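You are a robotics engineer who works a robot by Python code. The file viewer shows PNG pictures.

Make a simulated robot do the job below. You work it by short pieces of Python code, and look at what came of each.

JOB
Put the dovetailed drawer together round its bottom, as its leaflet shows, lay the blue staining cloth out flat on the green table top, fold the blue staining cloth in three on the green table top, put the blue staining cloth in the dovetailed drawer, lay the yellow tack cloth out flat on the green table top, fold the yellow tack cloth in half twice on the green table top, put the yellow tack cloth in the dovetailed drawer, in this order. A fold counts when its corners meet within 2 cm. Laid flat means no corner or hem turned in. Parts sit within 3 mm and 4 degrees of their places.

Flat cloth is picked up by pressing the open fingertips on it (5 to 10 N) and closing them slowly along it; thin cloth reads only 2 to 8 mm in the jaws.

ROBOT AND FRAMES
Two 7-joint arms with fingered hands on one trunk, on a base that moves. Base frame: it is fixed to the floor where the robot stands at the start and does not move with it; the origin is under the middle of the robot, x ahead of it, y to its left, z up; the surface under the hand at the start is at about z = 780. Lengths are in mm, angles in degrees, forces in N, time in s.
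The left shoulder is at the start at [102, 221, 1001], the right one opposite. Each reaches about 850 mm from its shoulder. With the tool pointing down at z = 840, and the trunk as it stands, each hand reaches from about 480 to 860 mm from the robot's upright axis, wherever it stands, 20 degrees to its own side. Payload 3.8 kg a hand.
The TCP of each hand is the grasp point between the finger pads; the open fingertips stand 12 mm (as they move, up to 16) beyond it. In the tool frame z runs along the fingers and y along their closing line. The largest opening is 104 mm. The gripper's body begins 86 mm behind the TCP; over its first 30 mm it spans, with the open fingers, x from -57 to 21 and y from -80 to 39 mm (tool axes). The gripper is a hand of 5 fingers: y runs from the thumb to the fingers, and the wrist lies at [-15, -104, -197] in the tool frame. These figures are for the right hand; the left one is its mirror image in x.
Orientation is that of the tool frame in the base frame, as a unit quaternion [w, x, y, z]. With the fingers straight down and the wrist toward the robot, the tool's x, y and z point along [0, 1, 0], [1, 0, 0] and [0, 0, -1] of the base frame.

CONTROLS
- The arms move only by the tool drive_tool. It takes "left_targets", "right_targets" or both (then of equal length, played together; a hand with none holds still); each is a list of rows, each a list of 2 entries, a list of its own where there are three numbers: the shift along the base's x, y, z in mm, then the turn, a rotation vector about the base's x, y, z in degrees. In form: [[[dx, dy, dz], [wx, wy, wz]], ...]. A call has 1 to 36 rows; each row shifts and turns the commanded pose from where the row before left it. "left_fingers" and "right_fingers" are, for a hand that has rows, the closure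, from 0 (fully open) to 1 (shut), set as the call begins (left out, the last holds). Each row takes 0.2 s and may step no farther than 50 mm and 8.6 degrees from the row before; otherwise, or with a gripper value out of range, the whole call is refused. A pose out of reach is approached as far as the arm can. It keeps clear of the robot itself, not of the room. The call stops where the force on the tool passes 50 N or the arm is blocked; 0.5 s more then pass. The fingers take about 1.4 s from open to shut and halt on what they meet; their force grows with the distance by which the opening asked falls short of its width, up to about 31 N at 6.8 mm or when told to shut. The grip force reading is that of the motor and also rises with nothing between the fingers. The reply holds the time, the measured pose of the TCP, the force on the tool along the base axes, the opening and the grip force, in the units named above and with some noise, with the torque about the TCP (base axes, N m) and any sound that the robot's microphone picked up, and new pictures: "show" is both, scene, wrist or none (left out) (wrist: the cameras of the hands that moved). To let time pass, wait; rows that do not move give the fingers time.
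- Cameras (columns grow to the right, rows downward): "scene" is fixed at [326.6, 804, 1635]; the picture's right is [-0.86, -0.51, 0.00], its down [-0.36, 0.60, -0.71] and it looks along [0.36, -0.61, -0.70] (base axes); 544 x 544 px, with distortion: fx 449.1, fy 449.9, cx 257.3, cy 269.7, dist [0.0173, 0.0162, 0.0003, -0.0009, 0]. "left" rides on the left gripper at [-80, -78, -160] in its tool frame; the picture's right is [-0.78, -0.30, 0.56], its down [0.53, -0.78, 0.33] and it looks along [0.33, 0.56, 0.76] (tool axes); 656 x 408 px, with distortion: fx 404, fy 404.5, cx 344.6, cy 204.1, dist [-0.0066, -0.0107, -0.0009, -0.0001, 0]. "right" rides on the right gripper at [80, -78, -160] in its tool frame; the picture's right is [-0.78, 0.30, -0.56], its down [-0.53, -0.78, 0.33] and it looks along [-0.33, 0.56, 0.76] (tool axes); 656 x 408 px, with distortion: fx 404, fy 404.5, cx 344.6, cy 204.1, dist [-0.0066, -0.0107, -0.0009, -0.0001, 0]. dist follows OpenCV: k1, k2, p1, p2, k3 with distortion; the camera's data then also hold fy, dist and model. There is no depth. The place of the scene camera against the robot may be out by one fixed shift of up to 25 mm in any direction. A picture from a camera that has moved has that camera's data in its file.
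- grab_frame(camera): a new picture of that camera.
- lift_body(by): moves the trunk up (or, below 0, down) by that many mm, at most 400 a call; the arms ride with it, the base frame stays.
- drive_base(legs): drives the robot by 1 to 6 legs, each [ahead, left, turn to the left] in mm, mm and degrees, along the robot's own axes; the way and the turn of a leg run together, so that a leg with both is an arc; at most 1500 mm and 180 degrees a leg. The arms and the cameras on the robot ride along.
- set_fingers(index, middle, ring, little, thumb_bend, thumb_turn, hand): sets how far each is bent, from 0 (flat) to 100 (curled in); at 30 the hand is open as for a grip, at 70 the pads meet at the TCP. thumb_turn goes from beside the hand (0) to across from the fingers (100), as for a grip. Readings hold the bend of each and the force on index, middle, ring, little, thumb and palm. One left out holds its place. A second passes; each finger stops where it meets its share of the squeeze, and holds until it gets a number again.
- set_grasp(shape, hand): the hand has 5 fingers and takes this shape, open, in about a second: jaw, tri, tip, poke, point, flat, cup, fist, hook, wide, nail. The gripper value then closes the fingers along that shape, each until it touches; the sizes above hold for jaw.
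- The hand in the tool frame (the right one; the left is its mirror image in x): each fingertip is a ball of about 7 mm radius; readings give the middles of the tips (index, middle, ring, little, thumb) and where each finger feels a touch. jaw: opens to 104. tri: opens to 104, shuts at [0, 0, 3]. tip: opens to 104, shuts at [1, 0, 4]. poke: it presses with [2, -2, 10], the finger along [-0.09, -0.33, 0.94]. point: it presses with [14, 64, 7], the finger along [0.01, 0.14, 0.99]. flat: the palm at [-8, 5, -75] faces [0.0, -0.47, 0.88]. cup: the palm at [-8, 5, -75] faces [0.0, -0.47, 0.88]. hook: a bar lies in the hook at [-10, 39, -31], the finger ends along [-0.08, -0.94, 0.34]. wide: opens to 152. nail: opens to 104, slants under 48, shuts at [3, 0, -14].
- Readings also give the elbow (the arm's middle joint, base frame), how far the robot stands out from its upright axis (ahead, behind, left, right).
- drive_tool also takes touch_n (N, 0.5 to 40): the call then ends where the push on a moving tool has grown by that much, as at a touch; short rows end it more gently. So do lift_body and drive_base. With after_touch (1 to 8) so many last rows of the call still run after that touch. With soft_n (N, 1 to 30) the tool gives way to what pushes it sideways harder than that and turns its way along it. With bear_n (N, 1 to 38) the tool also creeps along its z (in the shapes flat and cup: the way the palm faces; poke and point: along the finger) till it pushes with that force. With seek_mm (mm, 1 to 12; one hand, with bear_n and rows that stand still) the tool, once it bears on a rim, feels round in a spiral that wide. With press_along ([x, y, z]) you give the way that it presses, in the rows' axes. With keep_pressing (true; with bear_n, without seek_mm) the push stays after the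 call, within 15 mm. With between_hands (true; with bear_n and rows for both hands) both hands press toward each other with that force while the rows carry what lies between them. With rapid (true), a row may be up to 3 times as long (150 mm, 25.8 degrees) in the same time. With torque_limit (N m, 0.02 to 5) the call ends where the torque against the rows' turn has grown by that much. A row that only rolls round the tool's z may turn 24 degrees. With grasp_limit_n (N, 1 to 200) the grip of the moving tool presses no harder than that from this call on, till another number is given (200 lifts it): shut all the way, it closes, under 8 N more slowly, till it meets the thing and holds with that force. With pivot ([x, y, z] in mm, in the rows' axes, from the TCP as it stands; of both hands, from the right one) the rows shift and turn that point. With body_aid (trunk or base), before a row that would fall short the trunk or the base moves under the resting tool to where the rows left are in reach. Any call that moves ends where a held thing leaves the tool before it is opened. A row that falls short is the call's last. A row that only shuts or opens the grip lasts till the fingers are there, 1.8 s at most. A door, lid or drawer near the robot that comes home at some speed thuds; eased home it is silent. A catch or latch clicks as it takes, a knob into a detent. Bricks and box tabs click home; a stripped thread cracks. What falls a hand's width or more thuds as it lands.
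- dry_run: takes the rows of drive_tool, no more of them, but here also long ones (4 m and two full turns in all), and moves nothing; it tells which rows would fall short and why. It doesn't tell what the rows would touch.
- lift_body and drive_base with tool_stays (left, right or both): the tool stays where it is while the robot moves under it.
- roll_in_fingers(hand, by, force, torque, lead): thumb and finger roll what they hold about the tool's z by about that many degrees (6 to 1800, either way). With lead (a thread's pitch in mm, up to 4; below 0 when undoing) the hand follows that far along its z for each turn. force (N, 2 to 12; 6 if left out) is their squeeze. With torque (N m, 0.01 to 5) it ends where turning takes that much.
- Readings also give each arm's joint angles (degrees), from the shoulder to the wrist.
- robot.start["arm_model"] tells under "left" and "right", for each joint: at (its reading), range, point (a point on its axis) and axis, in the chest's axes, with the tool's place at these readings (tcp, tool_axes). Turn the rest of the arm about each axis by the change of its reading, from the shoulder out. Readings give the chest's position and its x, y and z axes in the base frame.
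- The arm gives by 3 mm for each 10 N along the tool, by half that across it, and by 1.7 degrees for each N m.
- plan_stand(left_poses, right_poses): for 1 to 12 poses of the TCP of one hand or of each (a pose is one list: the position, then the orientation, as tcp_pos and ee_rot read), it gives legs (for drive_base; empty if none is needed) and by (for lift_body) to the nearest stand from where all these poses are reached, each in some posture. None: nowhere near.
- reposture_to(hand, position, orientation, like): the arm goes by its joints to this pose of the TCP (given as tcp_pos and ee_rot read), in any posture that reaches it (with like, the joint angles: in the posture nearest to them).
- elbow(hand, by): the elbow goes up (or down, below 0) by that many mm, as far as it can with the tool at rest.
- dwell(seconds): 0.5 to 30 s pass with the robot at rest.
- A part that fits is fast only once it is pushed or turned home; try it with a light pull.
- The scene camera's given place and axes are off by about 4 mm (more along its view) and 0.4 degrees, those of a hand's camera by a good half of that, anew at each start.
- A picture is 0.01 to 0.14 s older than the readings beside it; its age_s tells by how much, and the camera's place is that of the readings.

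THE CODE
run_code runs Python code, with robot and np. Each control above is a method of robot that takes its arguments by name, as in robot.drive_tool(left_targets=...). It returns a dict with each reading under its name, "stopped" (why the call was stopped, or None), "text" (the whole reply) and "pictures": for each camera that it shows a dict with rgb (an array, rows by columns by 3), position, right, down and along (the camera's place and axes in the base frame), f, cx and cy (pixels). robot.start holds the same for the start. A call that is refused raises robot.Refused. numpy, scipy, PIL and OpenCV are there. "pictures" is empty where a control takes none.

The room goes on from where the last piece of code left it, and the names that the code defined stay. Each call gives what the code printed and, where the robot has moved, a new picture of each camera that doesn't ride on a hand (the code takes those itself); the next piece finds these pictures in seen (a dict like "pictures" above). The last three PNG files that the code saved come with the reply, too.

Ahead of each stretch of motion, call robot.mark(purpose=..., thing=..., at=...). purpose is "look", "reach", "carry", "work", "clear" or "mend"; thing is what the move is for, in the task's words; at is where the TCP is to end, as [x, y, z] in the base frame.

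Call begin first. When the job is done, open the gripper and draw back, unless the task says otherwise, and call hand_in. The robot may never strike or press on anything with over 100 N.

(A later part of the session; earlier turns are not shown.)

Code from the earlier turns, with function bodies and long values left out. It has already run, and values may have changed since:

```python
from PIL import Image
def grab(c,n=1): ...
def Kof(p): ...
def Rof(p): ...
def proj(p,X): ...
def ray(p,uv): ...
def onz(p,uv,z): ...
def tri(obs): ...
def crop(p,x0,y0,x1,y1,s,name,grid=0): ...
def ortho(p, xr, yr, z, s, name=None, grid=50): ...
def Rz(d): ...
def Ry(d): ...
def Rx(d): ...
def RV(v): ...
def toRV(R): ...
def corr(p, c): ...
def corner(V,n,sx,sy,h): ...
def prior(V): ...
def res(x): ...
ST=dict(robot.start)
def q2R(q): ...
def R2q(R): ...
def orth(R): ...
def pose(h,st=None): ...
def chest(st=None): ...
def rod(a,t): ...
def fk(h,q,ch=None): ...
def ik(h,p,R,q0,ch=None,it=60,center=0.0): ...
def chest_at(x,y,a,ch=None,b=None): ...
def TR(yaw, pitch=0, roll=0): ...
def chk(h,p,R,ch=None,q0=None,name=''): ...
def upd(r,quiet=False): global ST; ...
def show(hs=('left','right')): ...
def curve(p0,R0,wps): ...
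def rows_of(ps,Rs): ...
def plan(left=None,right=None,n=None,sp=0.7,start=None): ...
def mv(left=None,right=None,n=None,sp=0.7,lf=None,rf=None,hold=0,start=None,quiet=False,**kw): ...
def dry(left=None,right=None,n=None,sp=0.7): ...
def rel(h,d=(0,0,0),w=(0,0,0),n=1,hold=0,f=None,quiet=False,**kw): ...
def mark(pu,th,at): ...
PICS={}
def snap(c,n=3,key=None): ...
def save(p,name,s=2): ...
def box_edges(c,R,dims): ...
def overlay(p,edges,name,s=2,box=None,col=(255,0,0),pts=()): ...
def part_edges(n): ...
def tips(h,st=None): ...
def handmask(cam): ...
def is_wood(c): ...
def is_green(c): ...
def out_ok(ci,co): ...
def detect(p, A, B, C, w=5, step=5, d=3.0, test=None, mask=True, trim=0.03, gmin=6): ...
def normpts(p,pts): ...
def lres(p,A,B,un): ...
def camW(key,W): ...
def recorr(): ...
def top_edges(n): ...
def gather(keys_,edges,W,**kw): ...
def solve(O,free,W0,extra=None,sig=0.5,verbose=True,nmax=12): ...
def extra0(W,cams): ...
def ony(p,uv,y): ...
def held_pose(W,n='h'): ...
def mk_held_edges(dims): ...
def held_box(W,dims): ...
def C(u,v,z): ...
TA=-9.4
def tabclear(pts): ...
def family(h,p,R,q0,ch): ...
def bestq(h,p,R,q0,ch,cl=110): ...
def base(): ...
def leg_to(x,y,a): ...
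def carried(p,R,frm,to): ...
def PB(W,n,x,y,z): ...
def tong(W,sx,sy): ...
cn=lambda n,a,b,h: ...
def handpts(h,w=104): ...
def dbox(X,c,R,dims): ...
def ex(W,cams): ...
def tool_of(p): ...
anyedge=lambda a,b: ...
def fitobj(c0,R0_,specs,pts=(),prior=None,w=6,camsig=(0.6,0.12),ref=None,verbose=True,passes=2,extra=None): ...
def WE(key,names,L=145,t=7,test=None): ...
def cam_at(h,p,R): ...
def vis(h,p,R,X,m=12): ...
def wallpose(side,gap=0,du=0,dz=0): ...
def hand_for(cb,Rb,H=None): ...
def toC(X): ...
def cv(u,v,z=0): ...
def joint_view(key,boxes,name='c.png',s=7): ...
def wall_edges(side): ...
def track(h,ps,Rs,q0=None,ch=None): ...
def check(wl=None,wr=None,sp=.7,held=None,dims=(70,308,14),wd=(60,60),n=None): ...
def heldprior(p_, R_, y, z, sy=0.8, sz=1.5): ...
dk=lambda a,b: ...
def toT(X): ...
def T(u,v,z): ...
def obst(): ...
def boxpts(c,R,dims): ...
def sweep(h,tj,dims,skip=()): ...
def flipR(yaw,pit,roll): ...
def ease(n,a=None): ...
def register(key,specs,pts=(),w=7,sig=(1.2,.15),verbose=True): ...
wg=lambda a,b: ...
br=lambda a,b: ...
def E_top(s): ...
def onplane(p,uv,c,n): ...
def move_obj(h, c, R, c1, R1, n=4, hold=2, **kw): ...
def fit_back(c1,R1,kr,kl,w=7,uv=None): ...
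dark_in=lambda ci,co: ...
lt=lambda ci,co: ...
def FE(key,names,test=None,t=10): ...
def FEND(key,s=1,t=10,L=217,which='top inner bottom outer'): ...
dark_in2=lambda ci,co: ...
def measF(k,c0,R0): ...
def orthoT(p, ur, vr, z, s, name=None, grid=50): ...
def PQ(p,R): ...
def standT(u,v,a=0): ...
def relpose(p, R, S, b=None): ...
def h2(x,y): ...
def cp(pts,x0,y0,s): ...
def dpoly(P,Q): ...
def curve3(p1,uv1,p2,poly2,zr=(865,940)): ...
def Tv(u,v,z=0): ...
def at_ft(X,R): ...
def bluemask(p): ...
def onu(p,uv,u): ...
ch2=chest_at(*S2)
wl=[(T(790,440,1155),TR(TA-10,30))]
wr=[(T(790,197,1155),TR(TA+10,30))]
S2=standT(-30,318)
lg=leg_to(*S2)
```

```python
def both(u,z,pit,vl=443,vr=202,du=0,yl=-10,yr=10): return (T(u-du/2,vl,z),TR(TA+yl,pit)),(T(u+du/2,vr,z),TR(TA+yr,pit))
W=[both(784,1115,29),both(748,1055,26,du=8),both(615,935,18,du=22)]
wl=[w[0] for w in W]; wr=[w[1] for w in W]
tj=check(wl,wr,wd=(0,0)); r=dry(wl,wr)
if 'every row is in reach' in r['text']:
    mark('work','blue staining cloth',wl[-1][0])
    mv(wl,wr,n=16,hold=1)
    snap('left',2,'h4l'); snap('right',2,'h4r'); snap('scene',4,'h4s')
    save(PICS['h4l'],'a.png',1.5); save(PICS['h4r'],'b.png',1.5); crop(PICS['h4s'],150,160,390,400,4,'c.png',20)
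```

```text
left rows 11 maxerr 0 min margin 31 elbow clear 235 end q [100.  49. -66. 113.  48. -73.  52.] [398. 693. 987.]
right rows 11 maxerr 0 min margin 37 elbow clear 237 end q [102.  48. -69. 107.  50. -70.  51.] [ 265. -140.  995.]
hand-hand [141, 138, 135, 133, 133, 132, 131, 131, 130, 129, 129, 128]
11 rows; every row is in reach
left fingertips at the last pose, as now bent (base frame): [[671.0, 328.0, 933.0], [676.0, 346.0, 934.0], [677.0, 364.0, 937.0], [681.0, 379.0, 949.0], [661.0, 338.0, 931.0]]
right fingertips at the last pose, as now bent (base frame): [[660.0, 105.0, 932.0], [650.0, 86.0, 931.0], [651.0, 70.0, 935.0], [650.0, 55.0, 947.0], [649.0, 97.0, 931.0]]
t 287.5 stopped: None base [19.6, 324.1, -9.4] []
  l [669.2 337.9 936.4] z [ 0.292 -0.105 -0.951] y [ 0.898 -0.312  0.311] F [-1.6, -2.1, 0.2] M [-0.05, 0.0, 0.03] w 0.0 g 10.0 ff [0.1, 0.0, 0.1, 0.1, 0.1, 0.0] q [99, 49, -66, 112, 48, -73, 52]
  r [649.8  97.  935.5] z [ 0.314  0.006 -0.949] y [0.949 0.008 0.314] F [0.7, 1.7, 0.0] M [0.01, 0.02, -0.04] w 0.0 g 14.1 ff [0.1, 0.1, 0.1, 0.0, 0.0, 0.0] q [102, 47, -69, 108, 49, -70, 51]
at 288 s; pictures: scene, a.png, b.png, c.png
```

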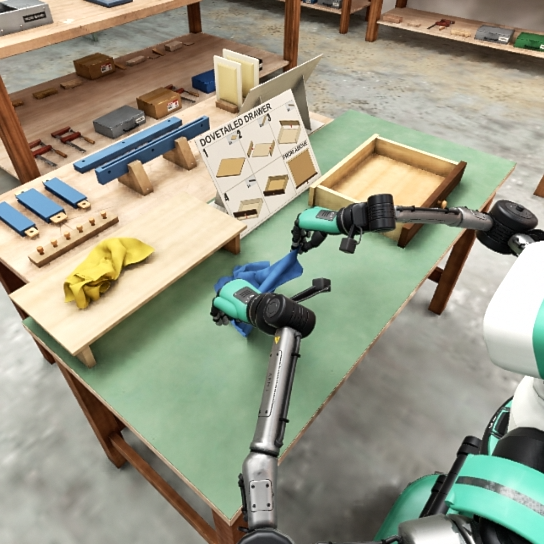

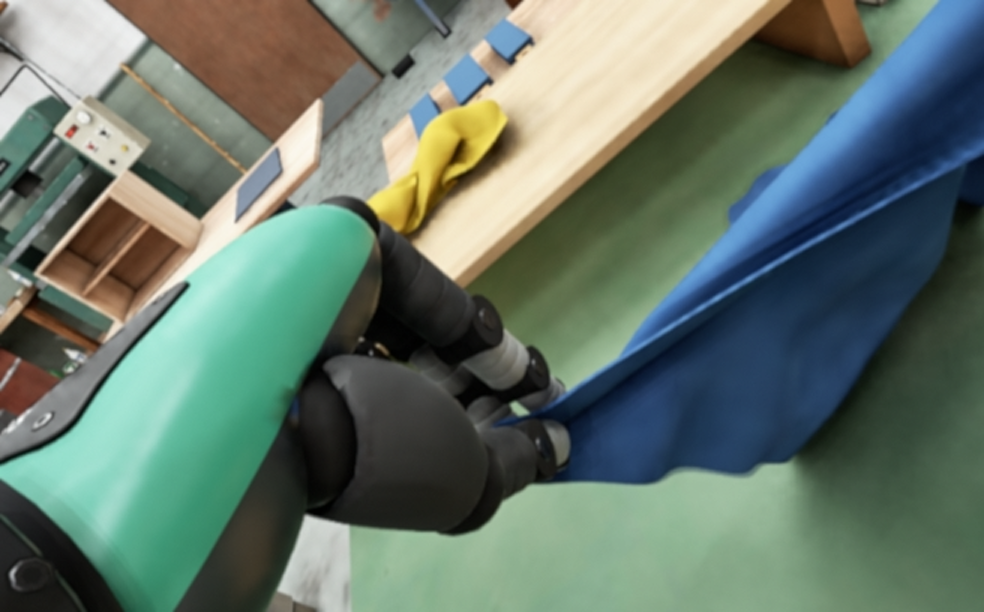

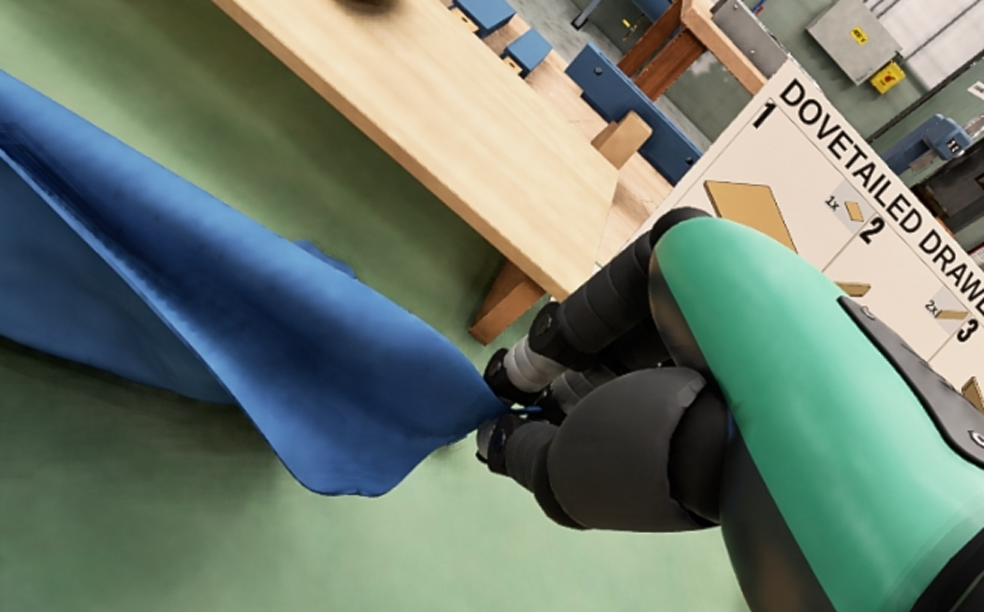

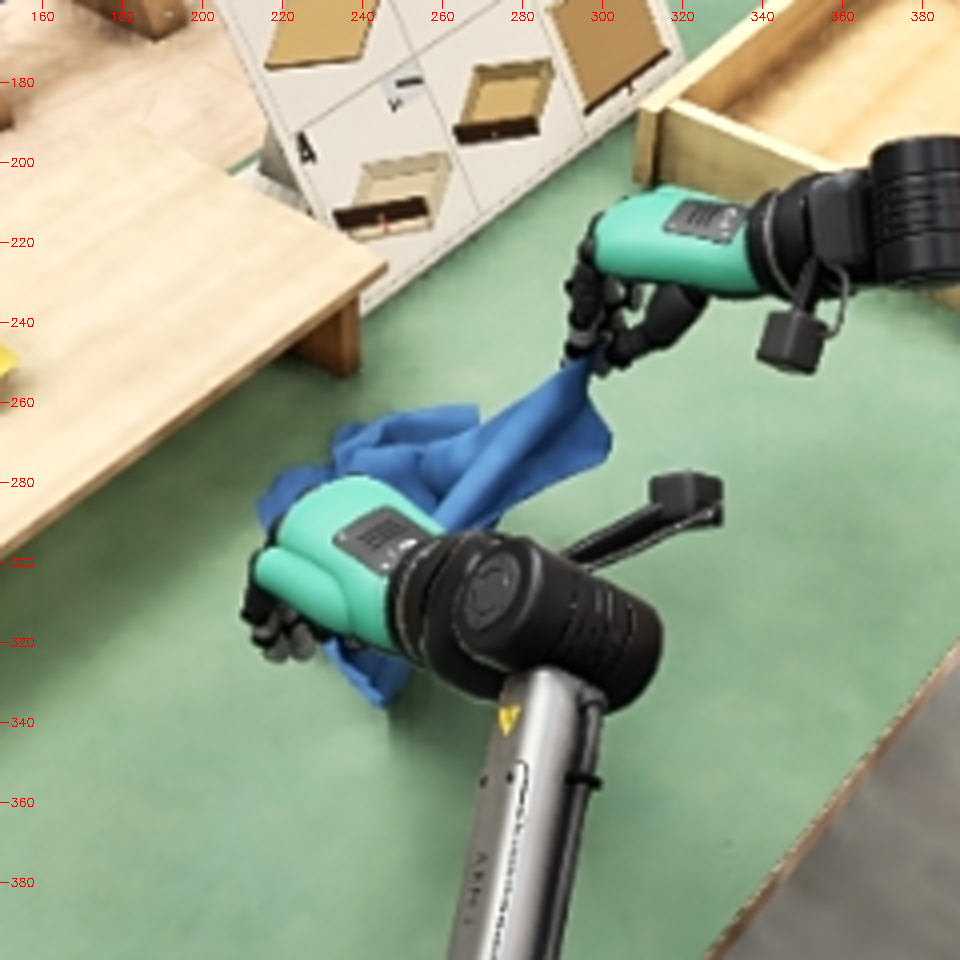

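```python
W=[both(545,865,12,du=30),both(462,822,3,du=34)]
wl=[w[0] for w in W]; wr=[w[1] for w in W]
tj=check(wl,wr,wd=(0,0)); r=dry(wl,wr)
if 'every row is in reach' in r['text']:
    mark('work','blue staining cloth',wl[-1][0])
    mv(wl,wr,n=12,hold=1)
    snap('left',2,'h5l'); snap('right',2,'h5r'); snap('scene',4,'h5s')
    save(PICS['h5l'],'a.png',1.5); save(PICS['h5r'],'b.png',1.5); crop(PICS['h5s'],190,200,410,420,4,'c.png',20)
```

```text
left rows 8 maxerr 0 min margin 5 elbow clear 228 end q [ 89.  61. -70. 139.  50. -82.  66.] [355. 738. 964.]
right rows 8 maxerr 0 min margin 12 elbow clear 225 end q [ 93.  58. -73. 132.  51. -79.  63.] [ 213. -169.  970.]
hand-hand [128, 128, 127, 126, 125, 123, 121, 119, 118]
8 rows; every row is in reach
left fingertips at the last pose, as now bent (base frame): [[513.0, 356.0, 817.0], [518.0, 373.0, 818.0], [519.0, 390.0, 822.0], [526.0, 404.0, 834.0], [502.0, 365.0, 819.0]]
right fingertips at the last pose, as now bent (base frame): [[515.0, 129.0, 816.0], [505.0, 110.0, 818.0], [507.0, 94.0, 822.0], [509.0, 79.0, 834.0], [504.0, 121.0, 820.0]]
t 290.8 stopped: None base [19.6, 324.1, -9.4] []
  l [508.7 362.8 821.3] z [ 0.048 -0.02  -0.999] y [ 0.942 -0.333  0.052] F [0.3, -2.2, 0.3] M [-0.08, 0.02, 0.0] w 0.0 g 10.0 ff [0.0, 0.1, 0.0, 0.0, 0.1, 0.1] q [90, 61, -70, 139, 50, -83, 66]
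  r [505.3 120.8 821.7] z [ 0.045 -0.003 -0.999] y [0.999 0.011 0.045] F [-0.1, 3.5, 0.4] M [0.02, -0.01, -0.03] w 0.0 g 14.4 ff [0.0, 0.0, 0.0, 0.1, 0.0, 0.0] q [95, 58, -74, 132, 52, -79, 63]
at 291 s; pictures: scene, a.png, b.png, c.png
```

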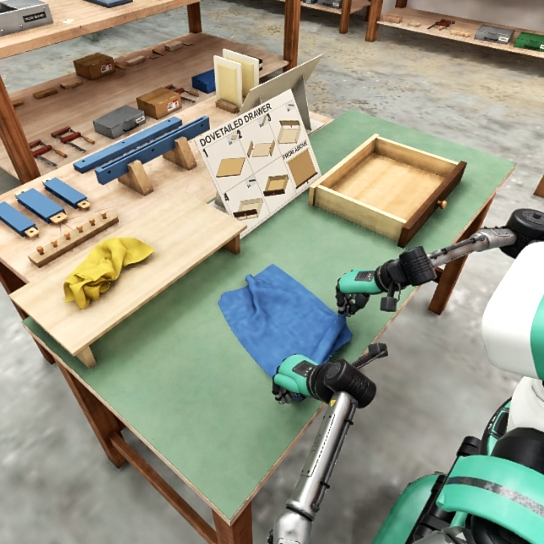

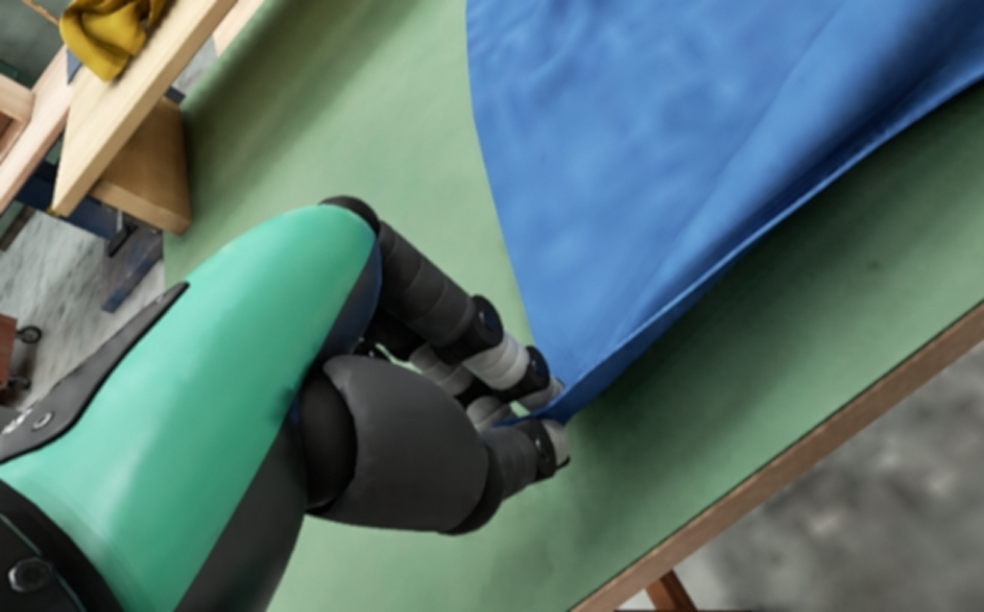

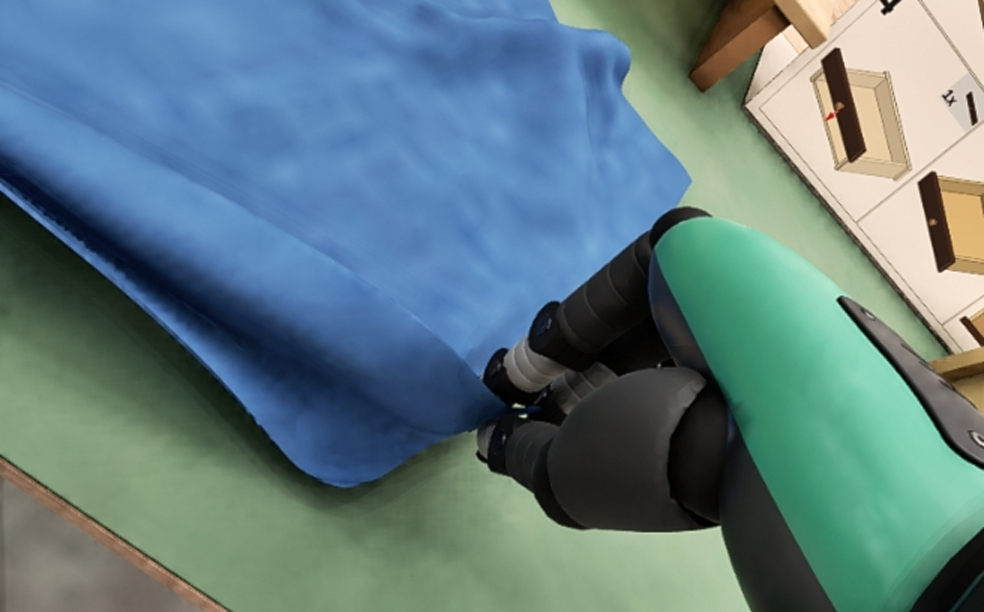

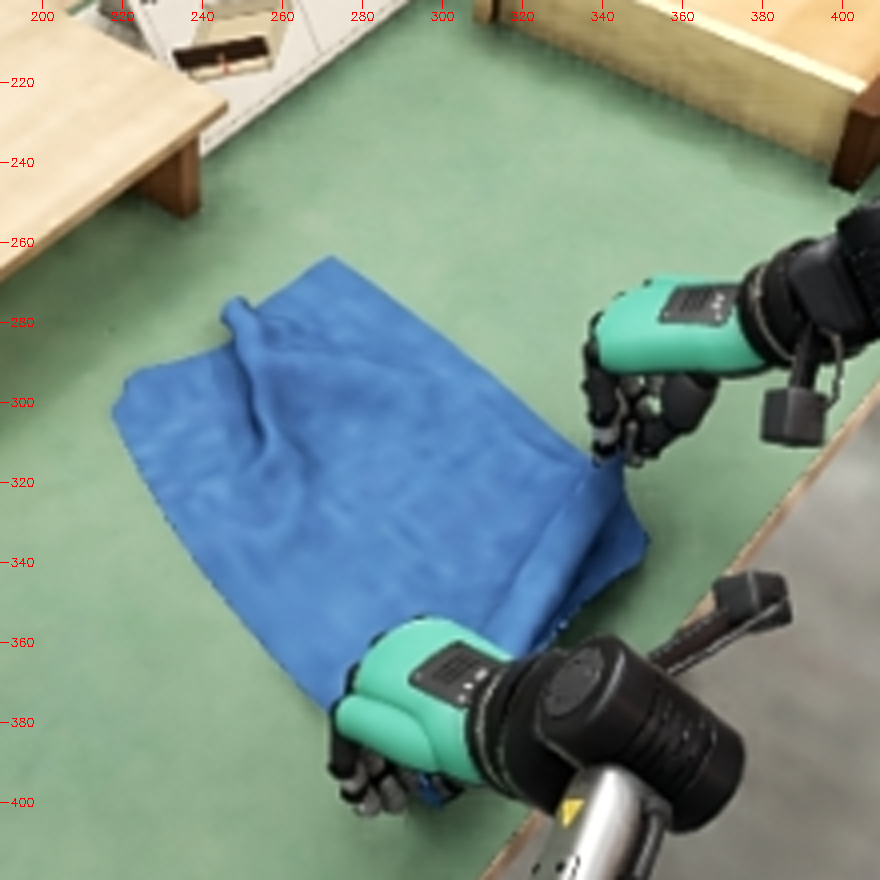

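```python
snap('scene',12,'h5s')
orthoT(PICS['h5s'],(380,840),(100,520),782,2.2,'a.png'); orthoT(PICS['h5r'],(380,840),(100,520),782,2.2,'b.png'); crop(PICS['h5s'],205,255,285,335,12,'c.png',10)
```

```text
at 291 s; pictures: a.png, b.png, c.png
```

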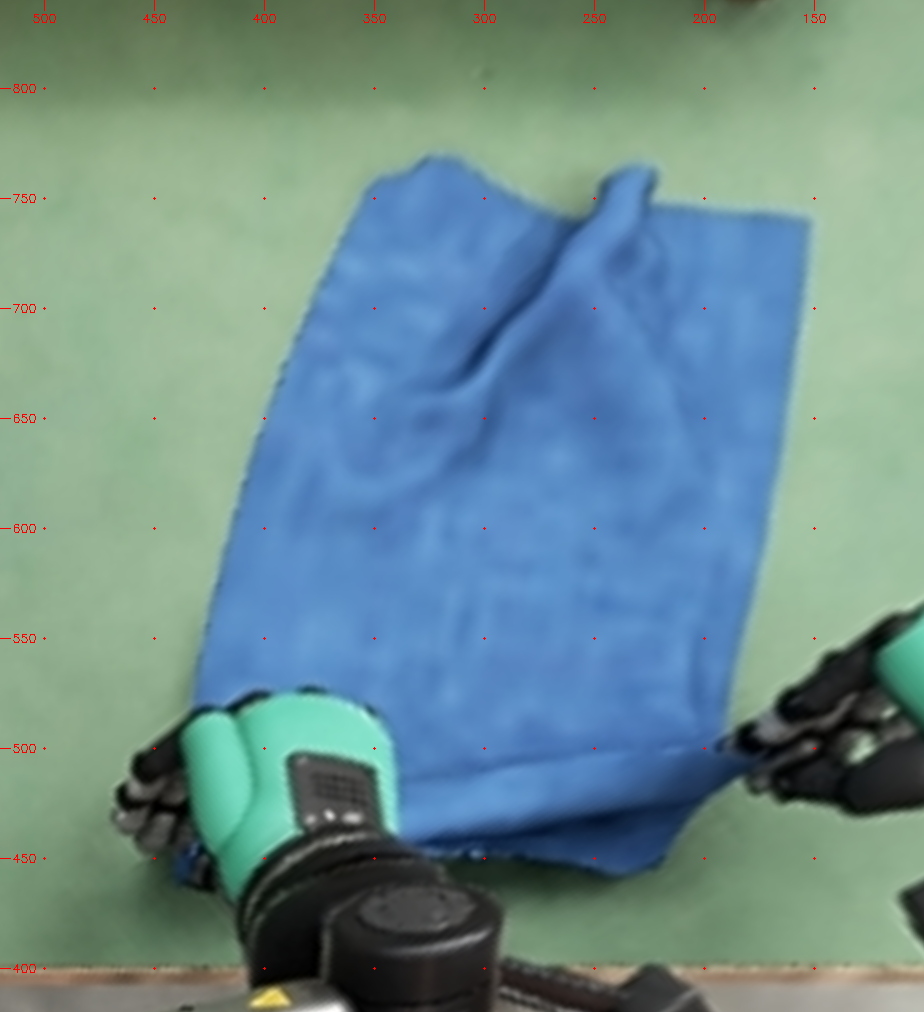

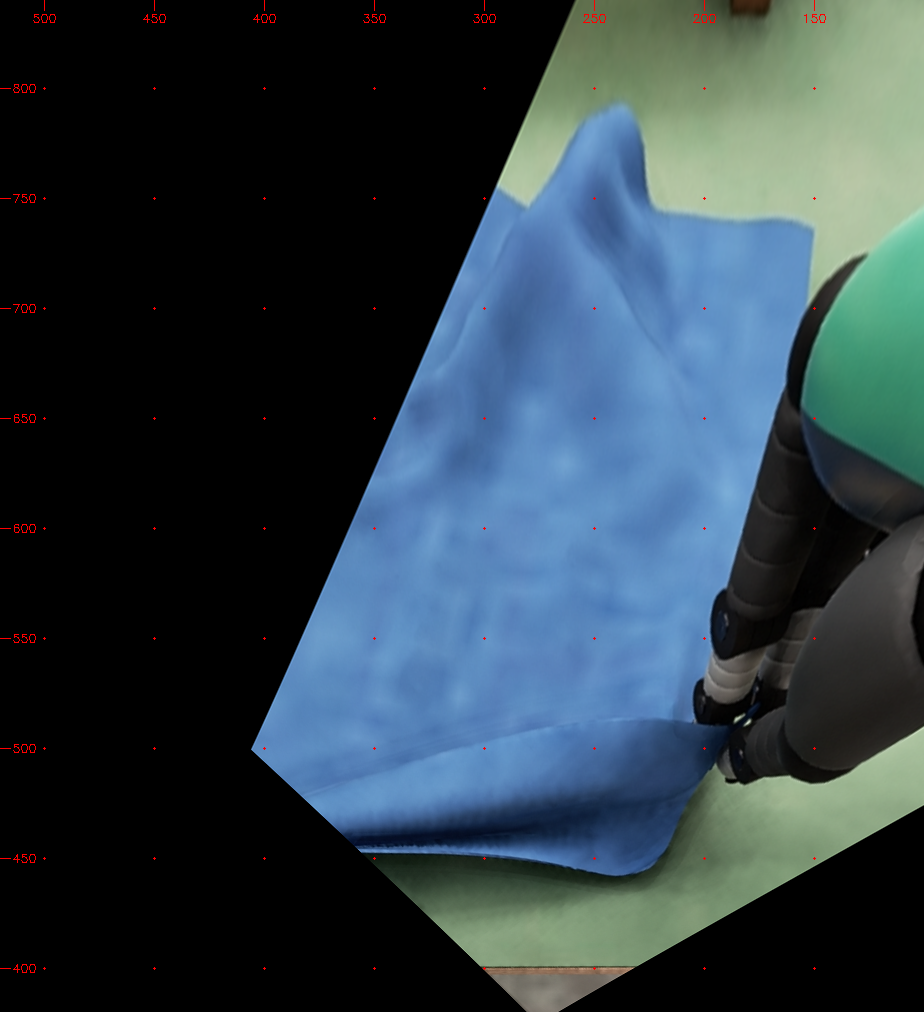

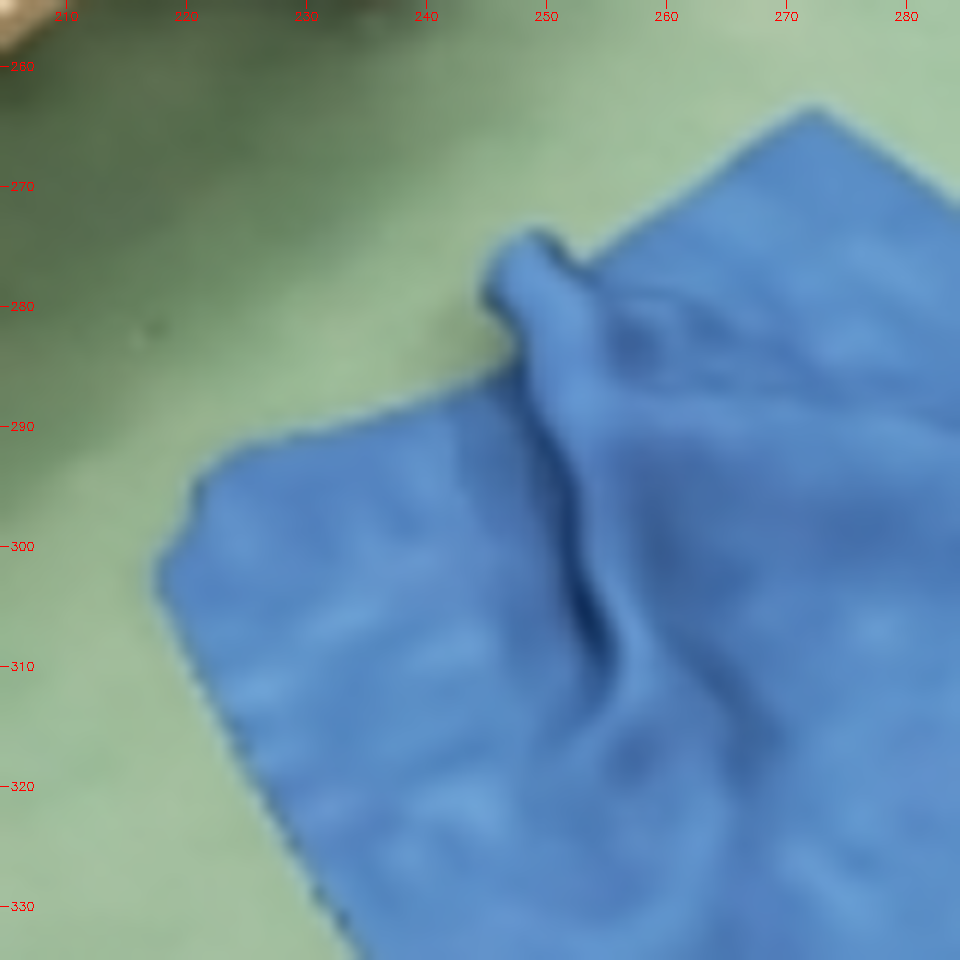

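```python
def gam(p,g=0.6):
    q=dict(p); q['rgb']=(255*(p['rgb']/255.)**g).astype(np.uint8); return q
snap('right',10,'h5r')
ims=[crop(gam(PICS[k]),140,220,370,360,4,'t.png') for k in ('h3r','h4r')]; Image.fromarray(np.vstack(ims)).save('a.png')
crop(gam(PICS['h5r']),120,200,380,360,4,'b.png',20)
ims=[crop(gam(PICS['h4s']),265,240,315,290,12,'t.png'),crop(gam(PICS['h5s']),315,305,365,355,12,'t.png')]; Image.fromarray(np.hstack(ims)).save('c.png')
```

```text
at 291 s; pictures: b.png, t.png, c.png
```

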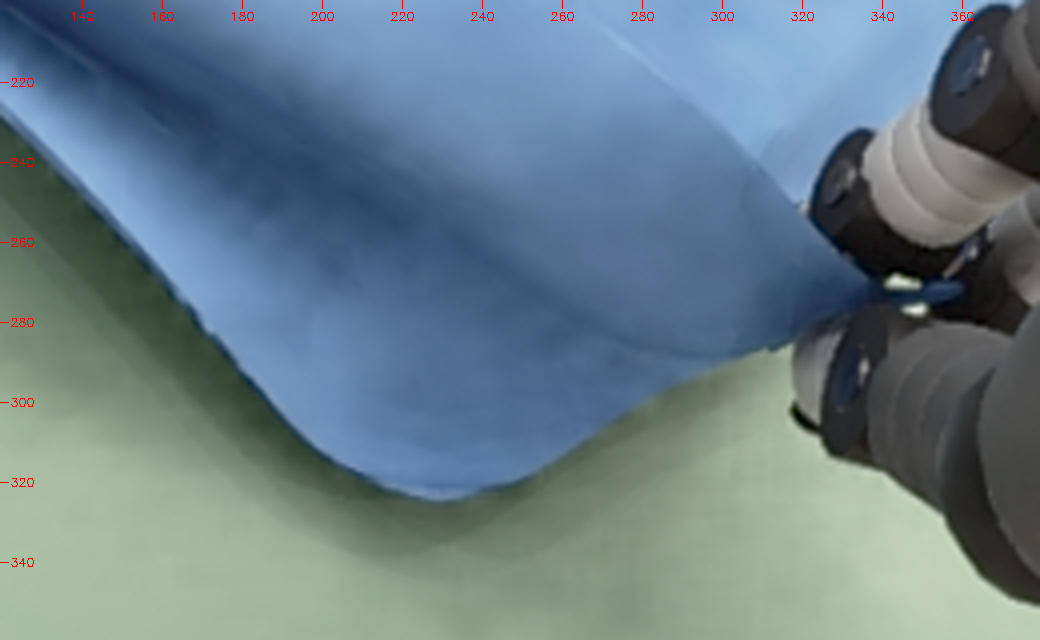

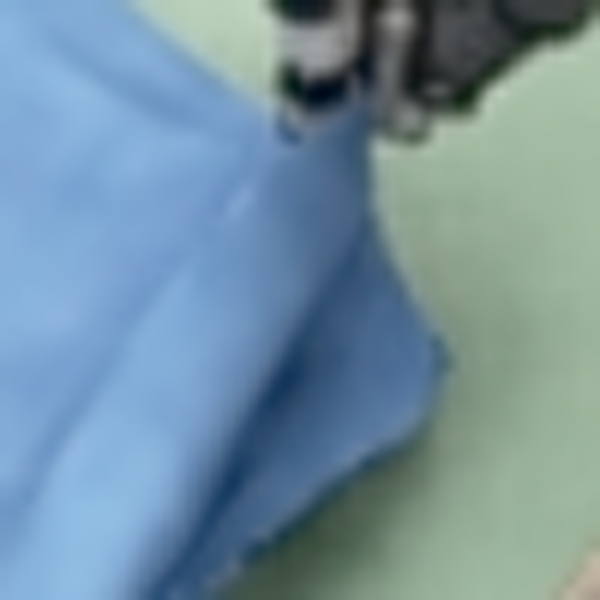

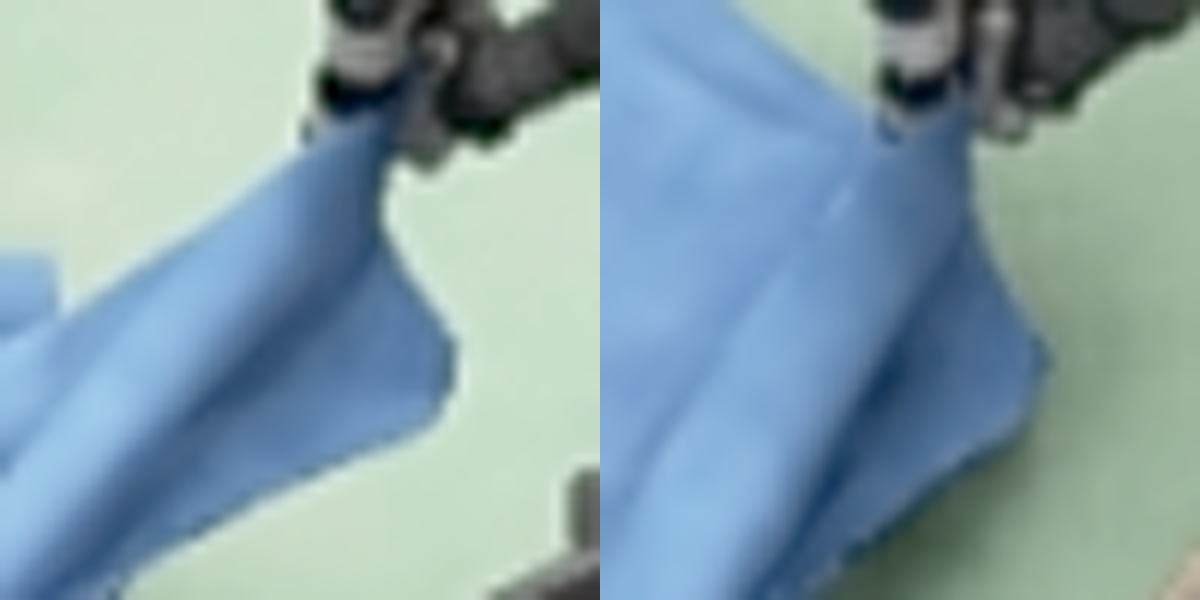

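```python
pl,Rl=pose('left'); pr,Rr=pose('right'); print(toT(pl),toT(pr))
for u,pit in [(400,-8),(395,-12),(390,-15)]:
    wl=[(T(u,432,812),TR(TA-3,pit))]; wr=[(T(470,204,810),TR(TA+14,-3))]
    tj=check(wl,wr,wd=(0,0)); r=dry(wl,wr); print(np.linalg.norm(wl[0][0]-wr[0][0]))
```

```text
[[442.61459951 441.01229722 821.3       ]] [[478.78513702 201.70652584 821.7       ]]
left rows 3 maxerr 0 min margin 5 elbow clear 223 end q [ 91.  55. -70. 139.  59. -95.  75.] [376. 714. 958.]
right rows 3 maxerr 0 min margin 12 elbow clear 222 end q [ 94.  57. -74. 129.  58. -78.  57.] [ 219. -167.  971.]
hand-hand [118, 112, 105, 100]
3 rows; every row is in reach
left fingertips at the last pose, as now bent (base frame): [[469.0, 354.0, 807.0], [472.0, 372.0, 809.0], [473.0, 389.0, 813.0], [479.0, 403.0, 825.0], [458.0, 362.0, 811.0]]
right fingertips at the last pose, as now bent (base frame): [[505.0, 133.0, 804.0], [497.0, 113.0, 806.0], [500.0, 97.0, 810.0], [504.0, 83.0, 822.0], [496.0, 124.0, 808.0]]
238.51205420271737
left rows 4 maxerr 0 min margin 5 elbow clear 222 end q [ 91.  54. -69. 137.  63. -96.  75.] [380. 711. 959.]
right rows 4 maxerr 0 min margin 12 elbow clear 222 end q [ 94.  57. -74. 129.  58. -78.  57.] [ 219. -167.  971.]
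hand-hand [118, 113, 107, 101, 97]
4 rows; every row is in reach
left fingertips at the last pose, as now bent (base frame): [[464.0, 355.0, 807.0], [467.0, 373.0, 808.0], [468.0, 390.0, 813.0], [475.0, 404.0, 825.0], [453.0, 363.0, 812.0]]
right fingertips at the last pose, as now bent (base frame): [[505.0, 133.0, 804.0], [497.0, 113.0, 806.0], [500.0, 97.0, 810.0], [504.0, 83.0, 822.0], [496.0, 124.0, 808.0]]
240.0270818053663
left rows 5 maxerr 0 min margin 5 elbow clear 221 end q [ 91.  53. -69. 136.  67. -97.  74.] [382. 708. 960.]
right rows 5 maxerr 0 min margin 12 elbow clear 222 end q [ 94.  57. -74. 129.  58. -78.  57.] [ 219. -167.  971.]
hand-hand [118, 114, 109, 103, 98, 95]
5 rows; every row is in reach
left fingertips at the last pose, as now bent (base frame): [[459.0, 356.0, 807.0], [462.0, 374.0, 808.0], [463.0, 391.0, 813.0], [471.0, 404.0, 824.0], [448.0, 363.0, 812.0]]
right fingertips at the last pose, as now bent (base frame): [[505.0, 133.0, 803.0], [497.0, 113.0, 806.0], [500.0, 97.0, 810.0], [504.0, 83.0, 822.0], [496.0, 124.0, 808.0]]
241.63609001968229
at 291 s; pictures: scene
```

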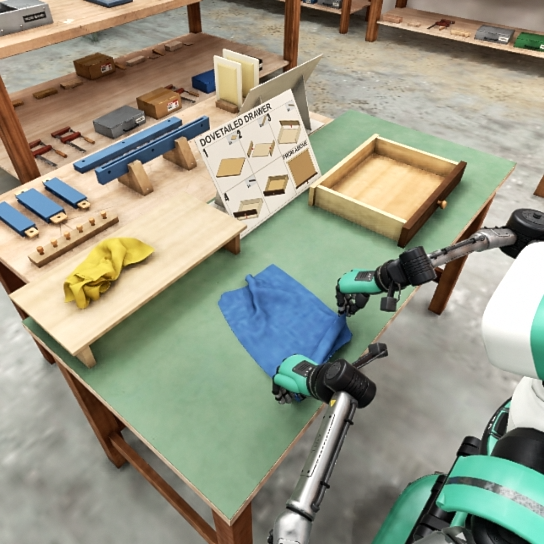

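```python
wl=[(T(396,432,812),TR(TA-3,-10))]; wr=[(T(470,204,812),TR(TA+14,-3))]
mark('work','blue staining cloth',wl[-1][0])
mv(wl,wr,n=6,hold=1)
snap('left',3,'h6l'); snap('right',3,'h6r'); snap('scene',10,'h6s')
orthoT(PICS['h6s'],(340,840),(100,520),782,2,'a.png'); save(PICS['h6r'],'b.png',1.5); save(PICS['h6l'],'c.png',1.5)
```

```text
t 292.6 stopped: None base [19.6, 324.1, -9.4] []
  l [462.6 361.6 813. ] z [-0.17   0.043 -0.985] y [ 0.961 -0.214 -0.175] F [-0.7, -2.2, 0.1] M [-0.03, 0.0, 0.04] w 0.0 g 9.9 ff [0.0, 0.1, 0.1, 0.1, 0.0, 0.1] q [91, 54, -70, 138, 61, -96, 75]
  r [496.4 127.1 813. ] z [-0.042 -0.002 -0.999] y [ 0.996  0.083 -0.042] F [-0.6, 2.5, 0.9] M [0.05, -0.04, -0.01] w 0.0 g 13.7 ff [0.0, 0.0, 0.0, 0.1, 0.1, 0.0] q [94, 57, -74, 129, 58, -78, 57]
at 293 s; pictures: scene, a.png, b.png, c.png
```

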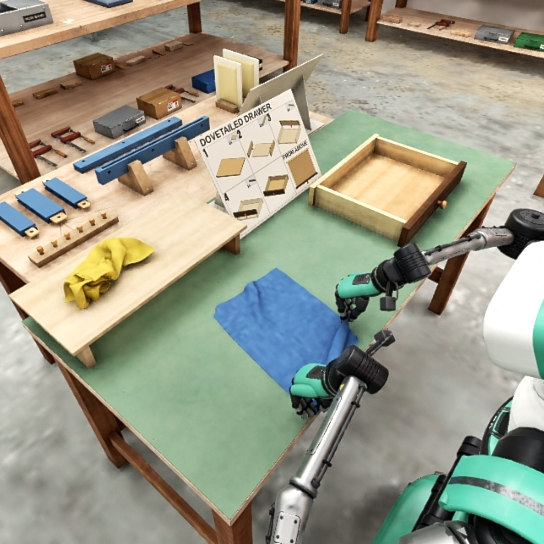

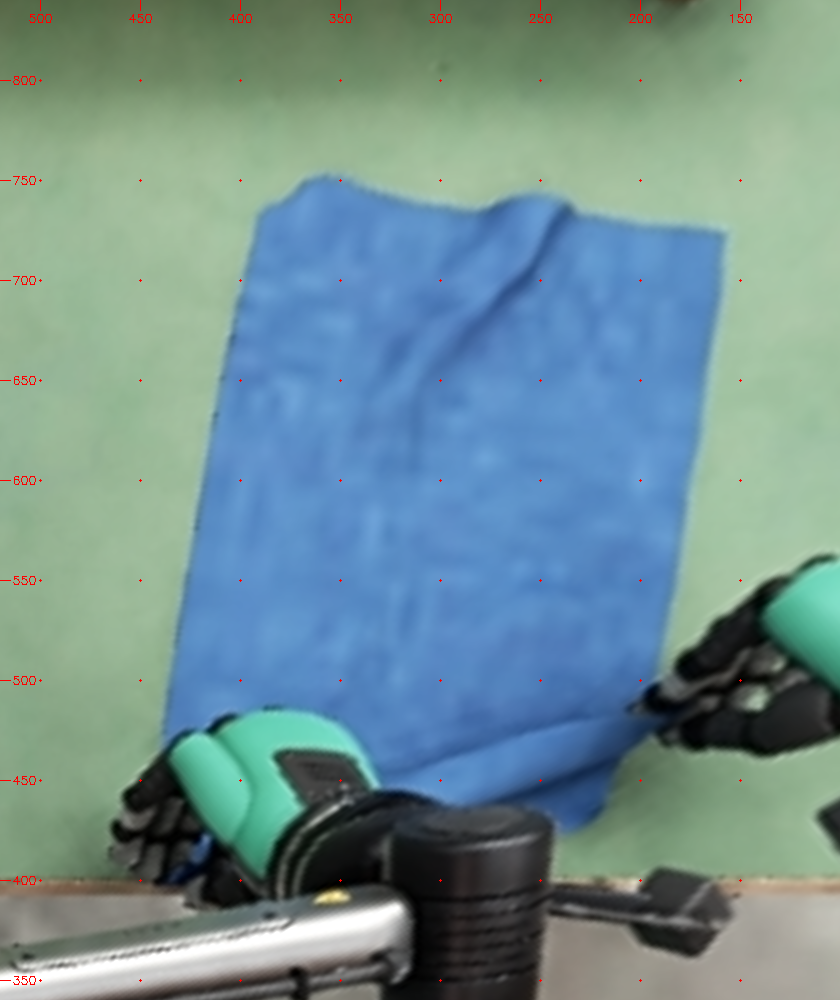

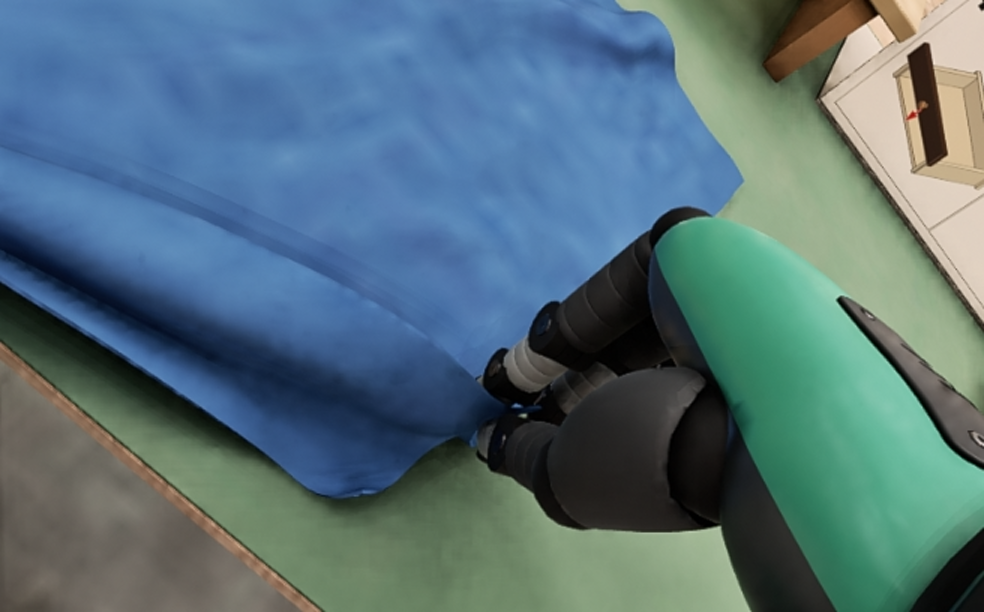

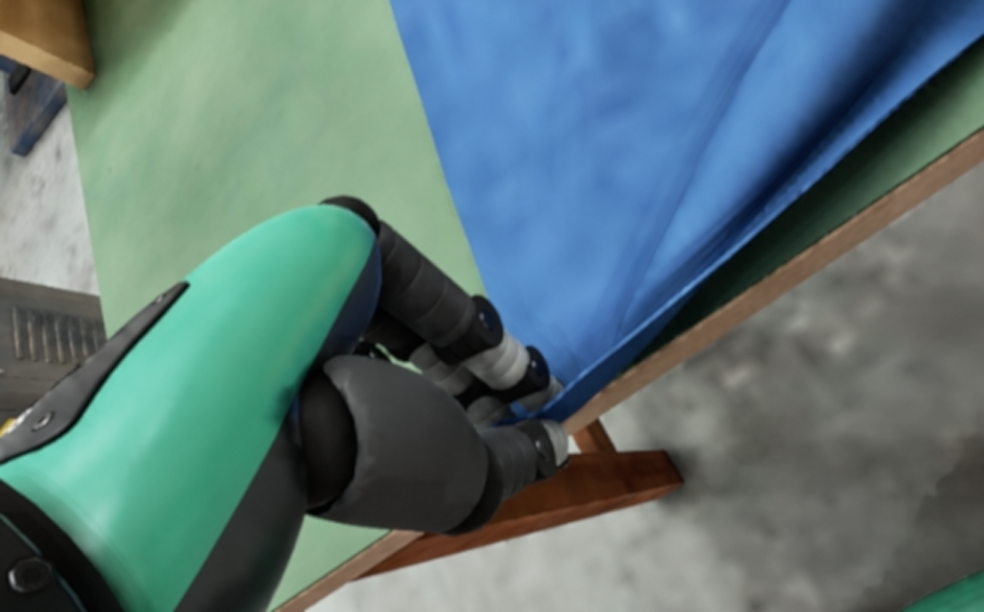

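```python
pR=T(470,140,865); mark('clear','blue staining cloth',pR)
rel('right',(0,0,0),n=2,f=0.72,quiet=True)
mv(right=[(T(470,170,818),TR(TA+16,-2)),(pR,TR(TA+22,0))],n=6,hold=1)
snap('left',3,'h7l'); snap('right',4,'h7r'); snap('scene',10,'h7s')
orthoT(PICS['h7s'],(340,840),(100,520),782,2,'a.png'); save(PICS['h7r'],'b.png',2)
```

```text
t 295.8 stopped: None base [19.6, 324.1, -9.4] []
  r [485.4  60.5 864.2] z [-0.01  0.   -1.  ] y [ 0.976  0.219 -0.01 ] F [-0.2, 0.4, -0.1] M [0.02, -0.01, 0.02] w 29.3 g 0.1 ff [0.0, 0.1, 0.1, 0.0, 0.0, 0.0] q [96, 72, -66, 130, 74, -71, 36]
at 296 s; pictures: scene, a.png, b.png
```

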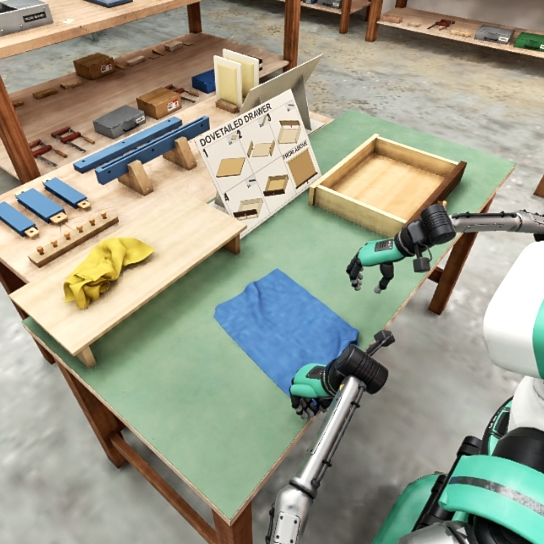

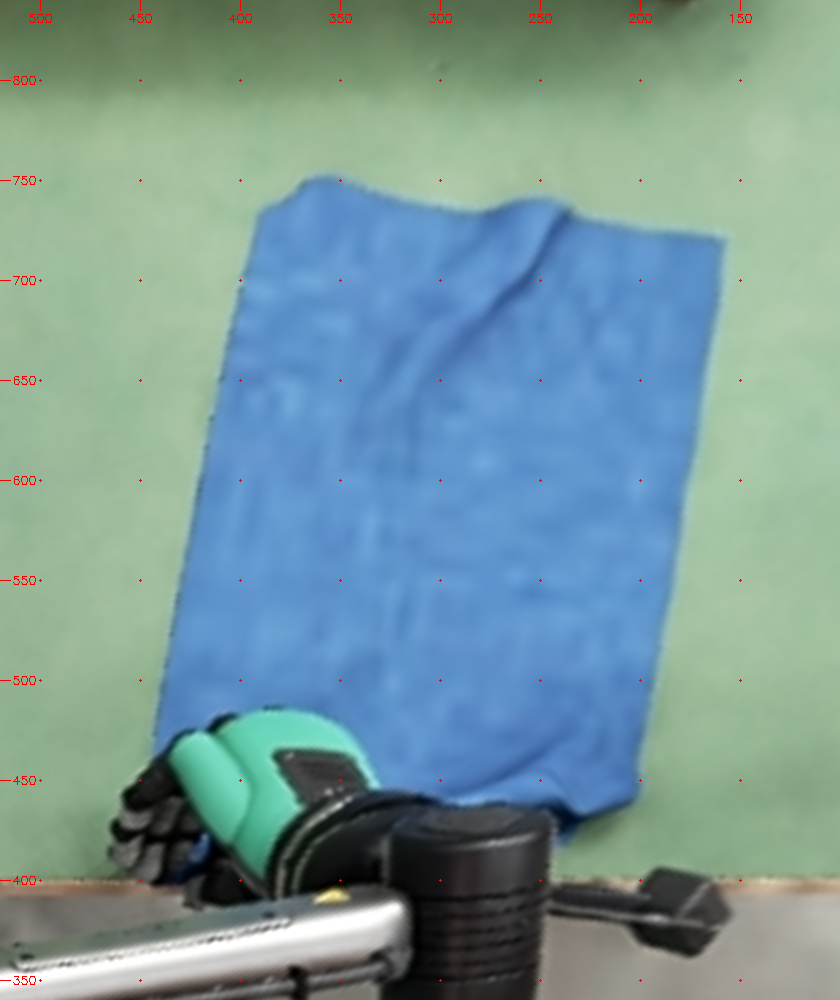

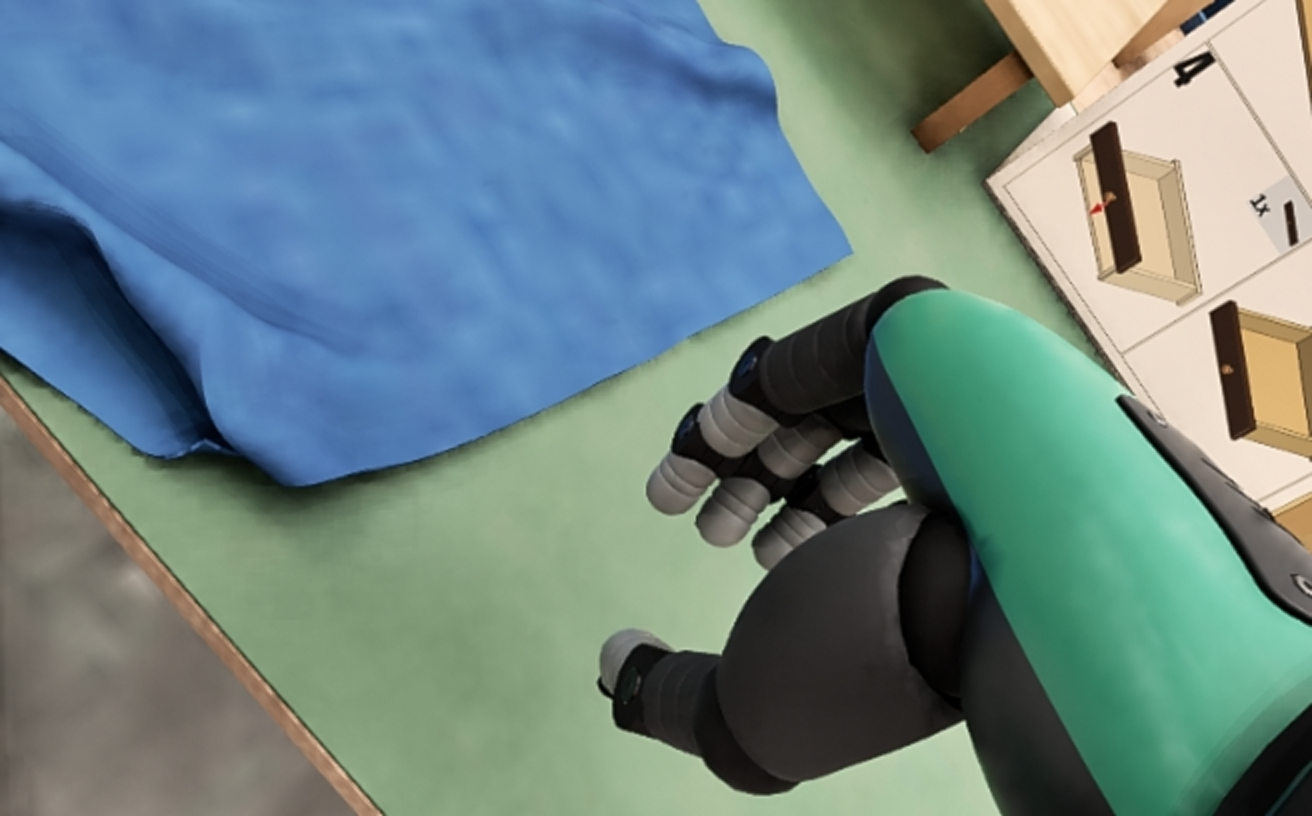

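```python
snap('right',12,'h7r'); snap('left',8,'h7l')
crop(gam(PICS['h7r'],.7),0,80,220,270,6,'a.png',20); orthoT(gam(PICS['h7r'],.8),(380,520),(170,340),786,6,'b.png',10); save(gam(PICS['h7l'],.8),'c.png',2)
```

```text
at 296 s; pictures: a.png, b.png, c.png
```

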